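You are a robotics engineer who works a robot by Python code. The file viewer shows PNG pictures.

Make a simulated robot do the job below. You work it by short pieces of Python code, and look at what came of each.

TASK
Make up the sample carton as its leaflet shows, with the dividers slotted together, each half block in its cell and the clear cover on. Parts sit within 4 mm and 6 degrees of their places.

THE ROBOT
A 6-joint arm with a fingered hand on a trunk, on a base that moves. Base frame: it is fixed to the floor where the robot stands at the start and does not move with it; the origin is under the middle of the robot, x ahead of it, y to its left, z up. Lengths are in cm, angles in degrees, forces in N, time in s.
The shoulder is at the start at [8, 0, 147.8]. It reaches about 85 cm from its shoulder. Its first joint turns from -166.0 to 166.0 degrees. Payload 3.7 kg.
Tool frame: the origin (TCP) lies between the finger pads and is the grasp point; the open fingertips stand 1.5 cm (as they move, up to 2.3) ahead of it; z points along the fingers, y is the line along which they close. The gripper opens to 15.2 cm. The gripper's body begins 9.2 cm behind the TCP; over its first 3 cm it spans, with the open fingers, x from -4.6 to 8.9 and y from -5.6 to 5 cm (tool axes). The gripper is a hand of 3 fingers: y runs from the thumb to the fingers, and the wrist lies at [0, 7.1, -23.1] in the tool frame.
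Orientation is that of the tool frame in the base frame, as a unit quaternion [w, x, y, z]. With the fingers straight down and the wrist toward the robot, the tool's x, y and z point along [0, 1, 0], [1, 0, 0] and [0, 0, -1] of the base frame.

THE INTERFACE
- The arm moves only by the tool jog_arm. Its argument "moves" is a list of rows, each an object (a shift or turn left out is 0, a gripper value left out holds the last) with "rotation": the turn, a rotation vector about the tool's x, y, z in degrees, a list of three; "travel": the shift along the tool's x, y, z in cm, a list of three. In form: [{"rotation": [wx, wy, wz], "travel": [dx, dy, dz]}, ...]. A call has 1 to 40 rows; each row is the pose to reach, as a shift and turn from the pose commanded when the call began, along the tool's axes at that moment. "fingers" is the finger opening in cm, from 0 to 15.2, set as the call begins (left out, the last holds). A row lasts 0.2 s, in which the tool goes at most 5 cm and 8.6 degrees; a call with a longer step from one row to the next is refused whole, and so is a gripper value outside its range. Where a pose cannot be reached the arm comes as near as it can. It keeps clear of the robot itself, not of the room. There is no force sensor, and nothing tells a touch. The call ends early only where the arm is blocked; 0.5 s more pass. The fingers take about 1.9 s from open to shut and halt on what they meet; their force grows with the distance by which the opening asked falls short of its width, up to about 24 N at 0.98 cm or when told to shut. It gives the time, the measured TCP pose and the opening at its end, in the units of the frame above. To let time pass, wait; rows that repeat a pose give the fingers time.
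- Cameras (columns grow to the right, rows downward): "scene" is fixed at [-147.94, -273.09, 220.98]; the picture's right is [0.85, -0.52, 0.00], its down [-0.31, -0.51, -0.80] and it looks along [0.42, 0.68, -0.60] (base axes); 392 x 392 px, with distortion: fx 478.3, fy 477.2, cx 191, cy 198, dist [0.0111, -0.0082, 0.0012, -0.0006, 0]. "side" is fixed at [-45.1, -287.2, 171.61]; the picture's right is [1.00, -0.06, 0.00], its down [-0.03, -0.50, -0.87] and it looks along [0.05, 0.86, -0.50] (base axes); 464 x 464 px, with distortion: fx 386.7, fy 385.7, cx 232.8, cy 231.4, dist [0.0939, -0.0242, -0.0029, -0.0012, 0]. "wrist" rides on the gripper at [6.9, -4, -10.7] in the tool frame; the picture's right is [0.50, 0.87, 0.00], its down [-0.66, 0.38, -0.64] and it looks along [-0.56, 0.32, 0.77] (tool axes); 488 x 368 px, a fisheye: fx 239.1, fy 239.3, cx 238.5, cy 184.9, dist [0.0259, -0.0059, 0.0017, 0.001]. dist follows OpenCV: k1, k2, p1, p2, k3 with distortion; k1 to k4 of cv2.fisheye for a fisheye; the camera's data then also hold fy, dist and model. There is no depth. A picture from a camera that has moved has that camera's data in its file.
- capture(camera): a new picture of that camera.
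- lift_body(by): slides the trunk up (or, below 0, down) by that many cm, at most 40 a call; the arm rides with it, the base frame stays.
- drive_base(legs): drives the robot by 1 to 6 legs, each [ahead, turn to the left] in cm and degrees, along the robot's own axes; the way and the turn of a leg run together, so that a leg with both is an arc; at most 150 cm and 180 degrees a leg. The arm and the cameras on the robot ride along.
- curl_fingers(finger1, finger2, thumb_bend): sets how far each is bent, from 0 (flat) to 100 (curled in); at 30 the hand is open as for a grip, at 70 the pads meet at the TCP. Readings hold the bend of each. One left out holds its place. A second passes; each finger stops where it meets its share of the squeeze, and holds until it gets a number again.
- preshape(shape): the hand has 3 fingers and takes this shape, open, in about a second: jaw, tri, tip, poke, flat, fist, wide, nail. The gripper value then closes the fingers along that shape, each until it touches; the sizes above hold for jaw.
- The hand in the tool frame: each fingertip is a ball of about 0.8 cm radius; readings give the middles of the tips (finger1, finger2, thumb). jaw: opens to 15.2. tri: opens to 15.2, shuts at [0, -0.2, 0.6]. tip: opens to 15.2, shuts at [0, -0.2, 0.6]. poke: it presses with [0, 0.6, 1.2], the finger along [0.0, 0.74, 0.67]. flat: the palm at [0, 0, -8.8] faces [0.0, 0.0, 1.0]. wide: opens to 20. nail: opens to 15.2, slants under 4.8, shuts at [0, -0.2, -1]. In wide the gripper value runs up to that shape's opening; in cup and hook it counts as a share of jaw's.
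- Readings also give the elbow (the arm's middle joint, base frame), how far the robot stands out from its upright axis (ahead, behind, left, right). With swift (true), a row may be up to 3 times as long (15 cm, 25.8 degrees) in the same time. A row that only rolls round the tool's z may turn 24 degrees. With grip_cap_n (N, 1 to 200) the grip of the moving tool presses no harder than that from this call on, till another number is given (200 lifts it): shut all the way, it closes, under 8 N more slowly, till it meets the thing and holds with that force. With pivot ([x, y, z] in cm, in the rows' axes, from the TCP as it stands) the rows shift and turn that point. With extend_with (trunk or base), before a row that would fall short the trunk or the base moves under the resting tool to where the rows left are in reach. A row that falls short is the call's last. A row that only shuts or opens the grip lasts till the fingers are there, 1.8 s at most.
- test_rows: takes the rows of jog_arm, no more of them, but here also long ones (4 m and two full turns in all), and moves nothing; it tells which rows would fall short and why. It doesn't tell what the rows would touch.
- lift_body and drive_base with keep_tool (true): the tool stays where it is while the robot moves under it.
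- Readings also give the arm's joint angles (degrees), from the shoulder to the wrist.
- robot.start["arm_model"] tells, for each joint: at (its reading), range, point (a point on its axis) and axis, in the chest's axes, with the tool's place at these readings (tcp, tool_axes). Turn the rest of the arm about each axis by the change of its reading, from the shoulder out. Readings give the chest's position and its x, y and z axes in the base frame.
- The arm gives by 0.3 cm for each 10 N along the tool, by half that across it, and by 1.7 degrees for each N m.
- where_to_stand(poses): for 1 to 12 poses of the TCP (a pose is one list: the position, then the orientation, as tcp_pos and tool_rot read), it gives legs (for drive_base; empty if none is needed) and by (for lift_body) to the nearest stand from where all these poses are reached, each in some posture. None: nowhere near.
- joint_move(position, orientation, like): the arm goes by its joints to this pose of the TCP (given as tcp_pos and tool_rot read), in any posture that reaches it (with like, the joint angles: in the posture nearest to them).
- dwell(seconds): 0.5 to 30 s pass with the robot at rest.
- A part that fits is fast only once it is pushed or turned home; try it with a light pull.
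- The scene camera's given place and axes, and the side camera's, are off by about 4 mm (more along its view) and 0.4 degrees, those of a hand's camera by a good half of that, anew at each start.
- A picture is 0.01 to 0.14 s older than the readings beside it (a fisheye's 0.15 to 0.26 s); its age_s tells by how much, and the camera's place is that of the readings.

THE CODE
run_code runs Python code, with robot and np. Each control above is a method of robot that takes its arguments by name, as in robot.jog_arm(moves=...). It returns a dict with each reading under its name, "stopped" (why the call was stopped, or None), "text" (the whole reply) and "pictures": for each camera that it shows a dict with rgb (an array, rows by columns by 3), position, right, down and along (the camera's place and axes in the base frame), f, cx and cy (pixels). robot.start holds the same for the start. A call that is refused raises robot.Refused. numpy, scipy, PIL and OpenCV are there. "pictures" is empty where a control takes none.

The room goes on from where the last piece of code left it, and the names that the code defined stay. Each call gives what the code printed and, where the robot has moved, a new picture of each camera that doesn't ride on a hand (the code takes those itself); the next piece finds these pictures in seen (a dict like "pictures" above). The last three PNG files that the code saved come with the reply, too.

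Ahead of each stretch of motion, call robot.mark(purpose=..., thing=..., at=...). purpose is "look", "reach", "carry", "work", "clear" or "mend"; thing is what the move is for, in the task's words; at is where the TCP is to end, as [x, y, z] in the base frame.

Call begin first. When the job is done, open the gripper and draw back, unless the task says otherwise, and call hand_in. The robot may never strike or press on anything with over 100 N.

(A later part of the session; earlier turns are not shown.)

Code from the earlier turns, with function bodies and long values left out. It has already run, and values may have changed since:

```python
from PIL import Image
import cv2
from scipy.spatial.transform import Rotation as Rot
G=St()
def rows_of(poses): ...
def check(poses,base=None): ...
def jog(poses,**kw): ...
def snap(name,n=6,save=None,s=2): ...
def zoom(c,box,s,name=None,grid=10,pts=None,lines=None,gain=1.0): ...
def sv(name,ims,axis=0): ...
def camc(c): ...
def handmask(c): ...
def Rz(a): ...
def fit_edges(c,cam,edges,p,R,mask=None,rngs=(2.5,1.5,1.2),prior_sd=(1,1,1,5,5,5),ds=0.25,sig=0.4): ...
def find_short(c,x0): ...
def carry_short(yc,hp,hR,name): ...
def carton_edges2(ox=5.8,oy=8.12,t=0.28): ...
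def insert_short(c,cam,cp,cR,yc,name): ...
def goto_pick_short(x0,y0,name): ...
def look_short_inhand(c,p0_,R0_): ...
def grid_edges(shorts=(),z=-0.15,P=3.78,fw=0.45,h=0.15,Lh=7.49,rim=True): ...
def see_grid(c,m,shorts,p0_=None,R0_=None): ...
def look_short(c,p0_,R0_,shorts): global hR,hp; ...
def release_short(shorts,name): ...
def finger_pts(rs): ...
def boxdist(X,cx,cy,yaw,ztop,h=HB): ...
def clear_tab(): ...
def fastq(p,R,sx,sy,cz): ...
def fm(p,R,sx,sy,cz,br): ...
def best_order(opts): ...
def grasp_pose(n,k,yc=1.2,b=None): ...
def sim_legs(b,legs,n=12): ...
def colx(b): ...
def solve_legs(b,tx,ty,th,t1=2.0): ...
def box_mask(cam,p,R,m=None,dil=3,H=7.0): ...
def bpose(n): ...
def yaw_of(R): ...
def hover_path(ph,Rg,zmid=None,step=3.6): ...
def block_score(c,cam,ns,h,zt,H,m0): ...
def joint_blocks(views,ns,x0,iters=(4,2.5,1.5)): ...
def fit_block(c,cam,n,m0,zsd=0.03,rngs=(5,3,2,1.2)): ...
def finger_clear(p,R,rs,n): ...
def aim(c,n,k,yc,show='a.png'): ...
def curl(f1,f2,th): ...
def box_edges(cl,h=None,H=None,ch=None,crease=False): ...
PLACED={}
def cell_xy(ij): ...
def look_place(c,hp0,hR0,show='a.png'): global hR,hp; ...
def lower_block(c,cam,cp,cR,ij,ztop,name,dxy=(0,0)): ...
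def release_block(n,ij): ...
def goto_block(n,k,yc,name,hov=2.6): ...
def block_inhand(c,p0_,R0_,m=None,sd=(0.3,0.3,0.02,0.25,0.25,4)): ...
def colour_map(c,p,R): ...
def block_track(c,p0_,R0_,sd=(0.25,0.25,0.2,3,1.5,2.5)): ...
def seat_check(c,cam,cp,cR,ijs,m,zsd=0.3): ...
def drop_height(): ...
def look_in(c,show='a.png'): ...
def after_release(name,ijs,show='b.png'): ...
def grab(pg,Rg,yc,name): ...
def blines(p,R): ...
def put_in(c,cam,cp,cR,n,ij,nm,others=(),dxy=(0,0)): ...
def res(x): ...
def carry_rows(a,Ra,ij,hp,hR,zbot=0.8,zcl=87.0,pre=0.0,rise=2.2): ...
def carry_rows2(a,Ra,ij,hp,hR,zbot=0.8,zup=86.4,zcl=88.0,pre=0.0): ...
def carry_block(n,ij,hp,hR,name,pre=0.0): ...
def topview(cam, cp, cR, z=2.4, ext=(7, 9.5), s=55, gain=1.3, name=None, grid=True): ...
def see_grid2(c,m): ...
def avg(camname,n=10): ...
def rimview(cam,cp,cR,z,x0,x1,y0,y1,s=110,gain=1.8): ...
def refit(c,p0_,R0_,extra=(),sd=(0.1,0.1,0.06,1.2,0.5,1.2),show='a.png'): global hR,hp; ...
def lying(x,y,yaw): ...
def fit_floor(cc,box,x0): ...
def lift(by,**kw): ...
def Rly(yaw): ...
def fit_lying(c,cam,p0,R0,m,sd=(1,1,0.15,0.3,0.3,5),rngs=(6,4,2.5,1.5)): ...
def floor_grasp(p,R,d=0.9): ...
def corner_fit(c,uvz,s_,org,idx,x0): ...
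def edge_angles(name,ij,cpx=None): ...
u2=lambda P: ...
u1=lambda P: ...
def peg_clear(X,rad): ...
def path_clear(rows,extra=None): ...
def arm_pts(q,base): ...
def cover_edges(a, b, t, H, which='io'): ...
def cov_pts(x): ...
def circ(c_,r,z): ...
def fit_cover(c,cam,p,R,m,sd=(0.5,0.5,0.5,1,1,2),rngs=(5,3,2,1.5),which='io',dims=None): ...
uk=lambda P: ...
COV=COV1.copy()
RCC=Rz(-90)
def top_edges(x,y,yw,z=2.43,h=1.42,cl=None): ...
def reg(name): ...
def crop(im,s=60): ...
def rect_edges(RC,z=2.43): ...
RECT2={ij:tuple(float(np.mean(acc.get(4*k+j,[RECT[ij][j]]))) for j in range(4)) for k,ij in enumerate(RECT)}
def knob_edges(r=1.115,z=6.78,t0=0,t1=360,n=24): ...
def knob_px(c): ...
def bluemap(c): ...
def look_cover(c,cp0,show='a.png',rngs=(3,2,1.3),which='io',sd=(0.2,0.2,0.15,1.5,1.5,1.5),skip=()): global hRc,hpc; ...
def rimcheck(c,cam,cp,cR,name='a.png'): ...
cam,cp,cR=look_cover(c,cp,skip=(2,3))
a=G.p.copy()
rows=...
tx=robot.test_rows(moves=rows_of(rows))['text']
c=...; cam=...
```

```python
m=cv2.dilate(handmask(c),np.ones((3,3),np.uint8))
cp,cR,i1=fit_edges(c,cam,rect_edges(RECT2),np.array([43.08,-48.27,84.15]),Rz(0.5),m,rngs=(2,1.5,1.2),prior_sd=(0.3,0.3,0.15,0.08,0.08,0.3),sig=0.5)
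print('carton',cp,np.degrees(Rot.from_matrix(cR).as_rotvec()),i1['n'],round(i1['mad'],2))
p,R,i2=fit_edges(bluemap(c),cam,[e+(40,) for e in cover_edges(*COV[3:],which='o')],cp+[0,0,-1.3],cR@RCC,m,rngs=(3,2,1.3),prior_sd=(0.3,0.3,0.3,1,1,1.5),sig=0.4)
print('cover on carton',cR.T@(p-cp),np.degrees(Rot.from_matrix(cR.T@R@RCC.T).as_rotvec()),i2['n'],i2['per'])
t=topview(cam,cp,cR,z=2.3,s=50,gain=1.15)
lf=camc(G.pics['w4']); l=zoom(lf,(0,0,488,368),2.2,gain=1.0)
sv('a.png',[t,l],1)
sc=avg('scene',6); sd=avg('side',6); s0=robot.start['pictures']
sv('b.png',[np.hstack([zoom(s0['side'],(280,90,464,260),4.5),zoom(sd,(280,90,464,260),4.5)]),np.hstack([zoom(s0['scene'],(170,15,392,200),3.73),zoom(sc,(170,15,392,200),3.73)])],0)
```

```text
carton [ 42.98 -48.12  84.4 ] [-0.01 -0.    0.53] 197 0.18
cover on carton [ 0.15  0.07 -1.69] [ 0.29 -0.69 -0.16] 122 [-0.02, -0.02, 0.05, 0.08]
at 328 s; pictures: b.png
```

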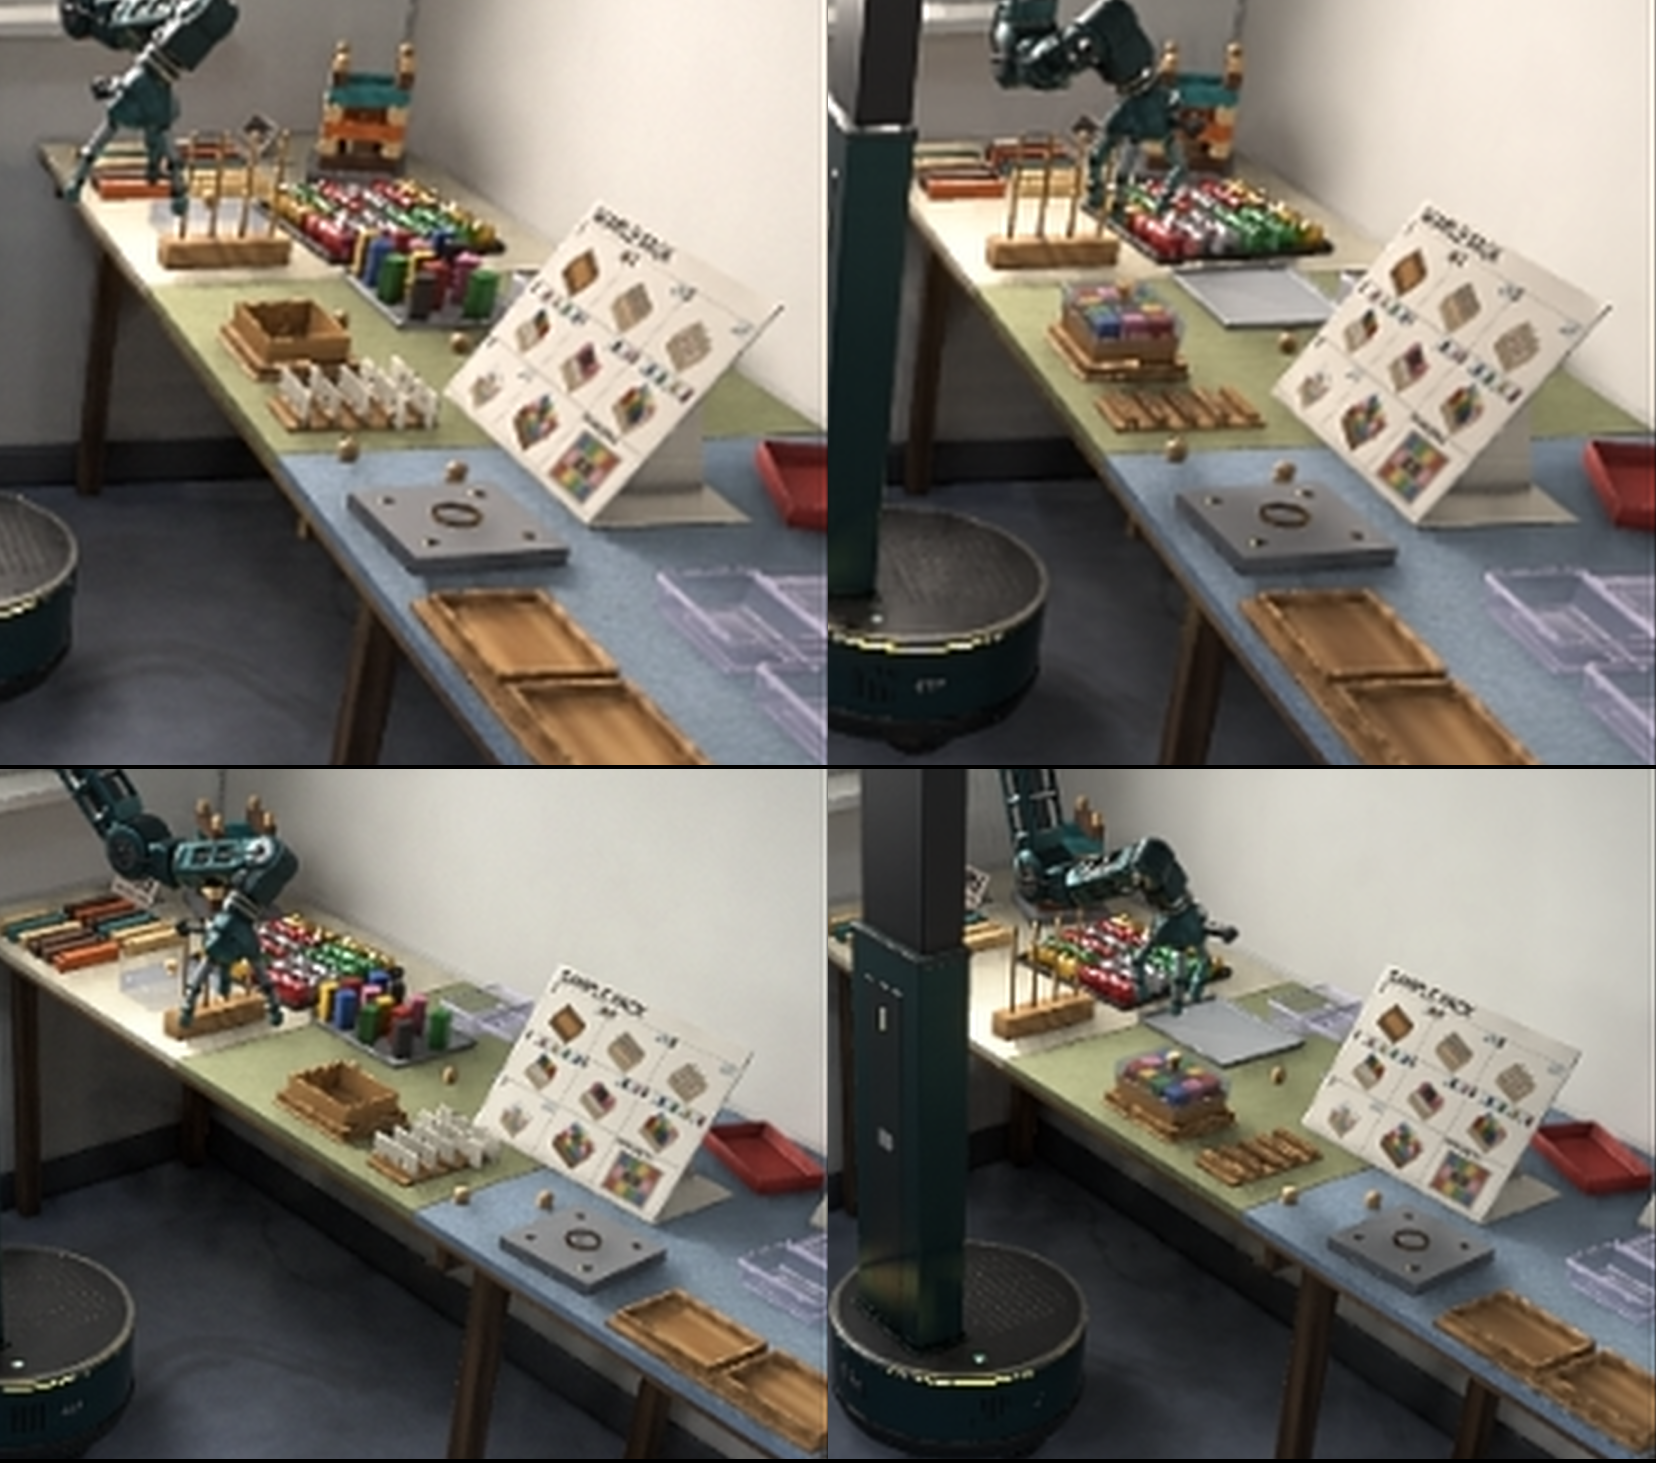

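View /workdir/runs/start0/a.png

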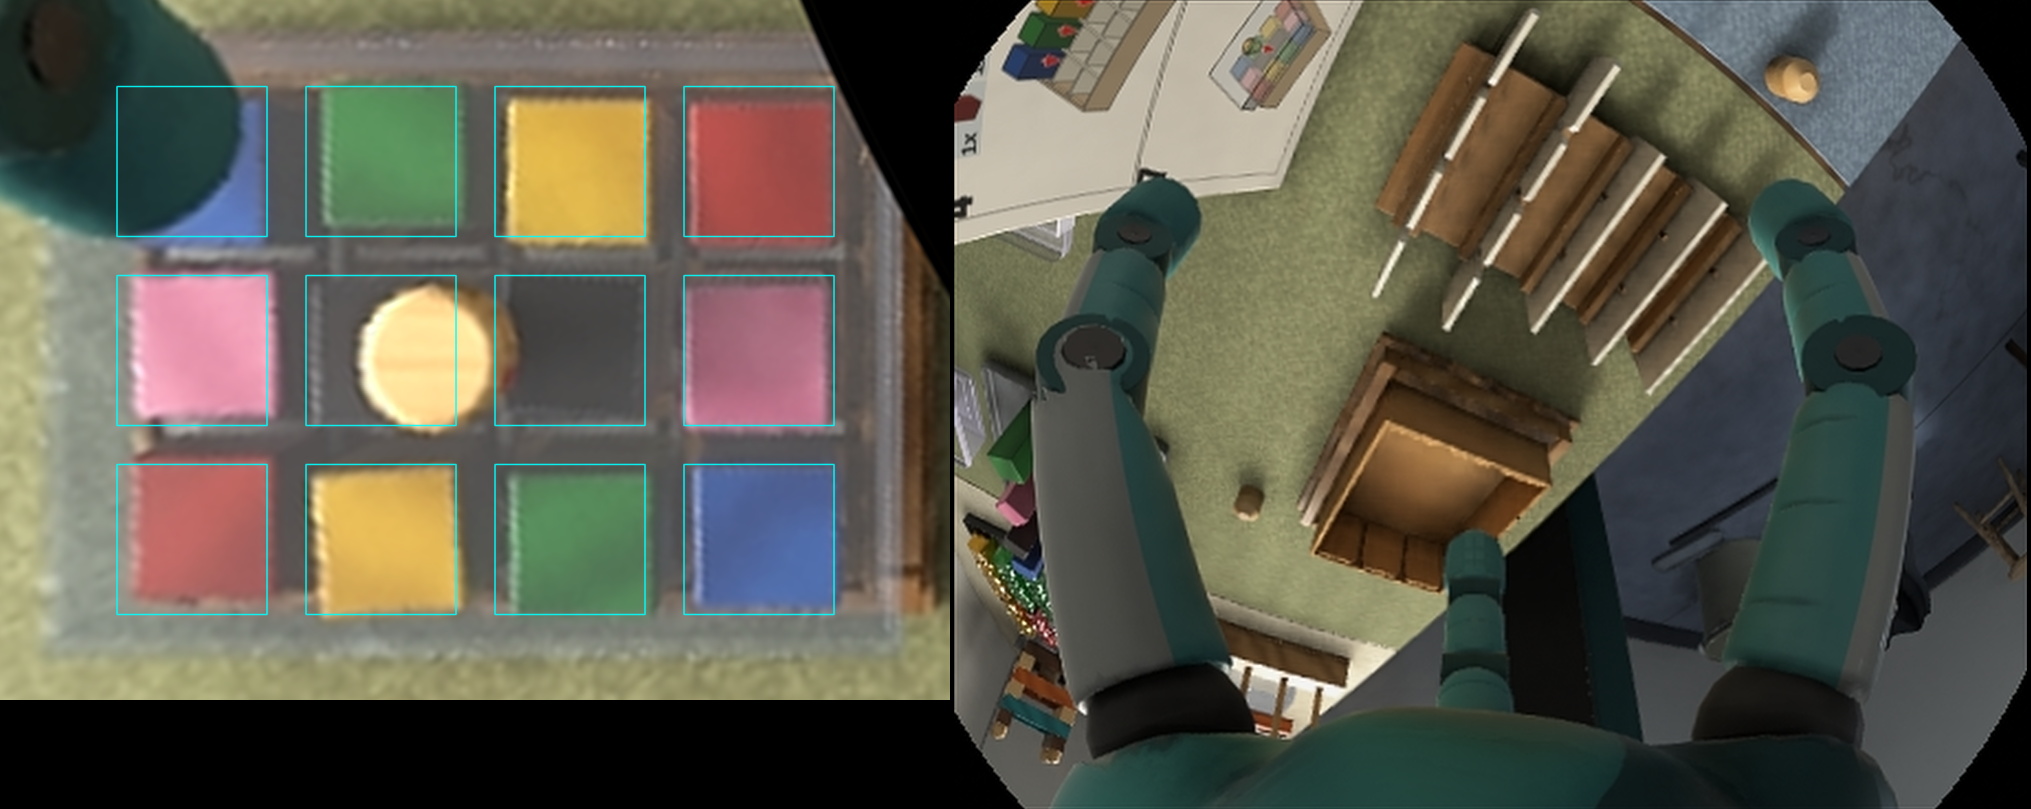

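```python
for ij in sorted(PLACED):
    a_=edge_angles('c8',ij); print(ij,PLACED[ij],[float(v) for v in a_])
print((2,1),edge_angles('c7',(2,1)),edge_angles('c6',(2,1)))
t=topview(cam,cp,cR,z=2.3,s=130,gain=1.15,grid=False); x,y=cell_xy((2,1)); r0,c0=int((7-x)*130),int((9.5-y)*130)
im=np.ascontiguousarray(t[r0-330:r0+330,c0-330:c0+330])
for yw,col in ((4,(0,255,255)),(6,(255,0,255))):
    Q=np.array([[1.55,1.55,0],[1.55,-1.55,0],[-1.55,-1.55,0],[-1.55,1.55,0]])*(1 if yw==4 else 1.12)@Rz(yw).T+[-0.05,-0.12,0]
    cv2.polylines(im,[(np.c_[330-Q[:,1]*130,330-Q[:,0]*130]*16).astype(np.int32)],True,col,1,cv2.LINE_AA,4)
Image.fromarray(im).save('y.png')
```

```text
(0, 0) B2 []
(0, 1) G1 [1.0, 0.5]
(0, 2) Y2 [-0.2, -0.5, -0.6, 0.1]
(0, 3) R1 [4.0, 0.1, 1.1]
(1, 0) P1 [1.8, 0.9]
(1, 1) K2 [-2.3]
(1, 2) K1 []
(1, 3) P2 [0.0, 0.2, 0.1]
(2, 0) R2 [-0.8, 0.1]
(2, 1) Y1 [4.7, 3.6, 4.2, 4.7]
(2, 2) G2 [0.7, -0.7, 2.0, 1.0]
(2, 3) B1 [-0.1, -0.9, 2.3, -1.1]
(2, 1) [] []
at 328 s; pictures: y.png
```

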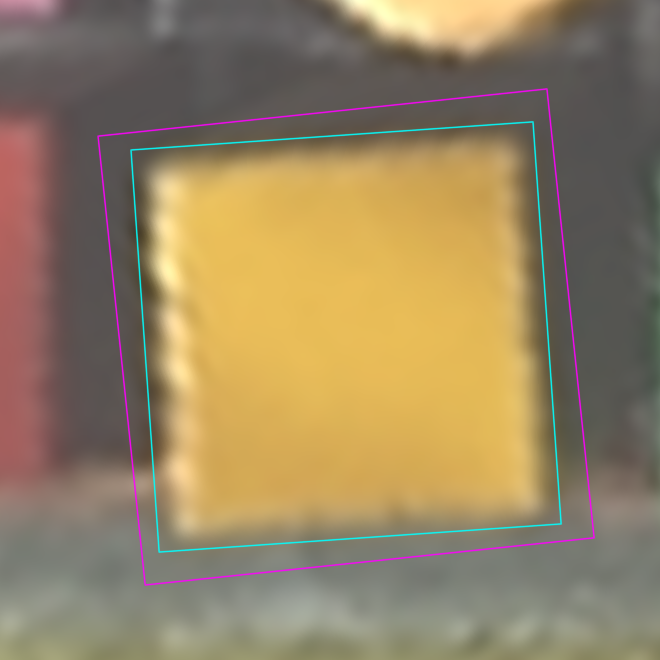

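Request:
hand_in()

```text
Handed in.
```

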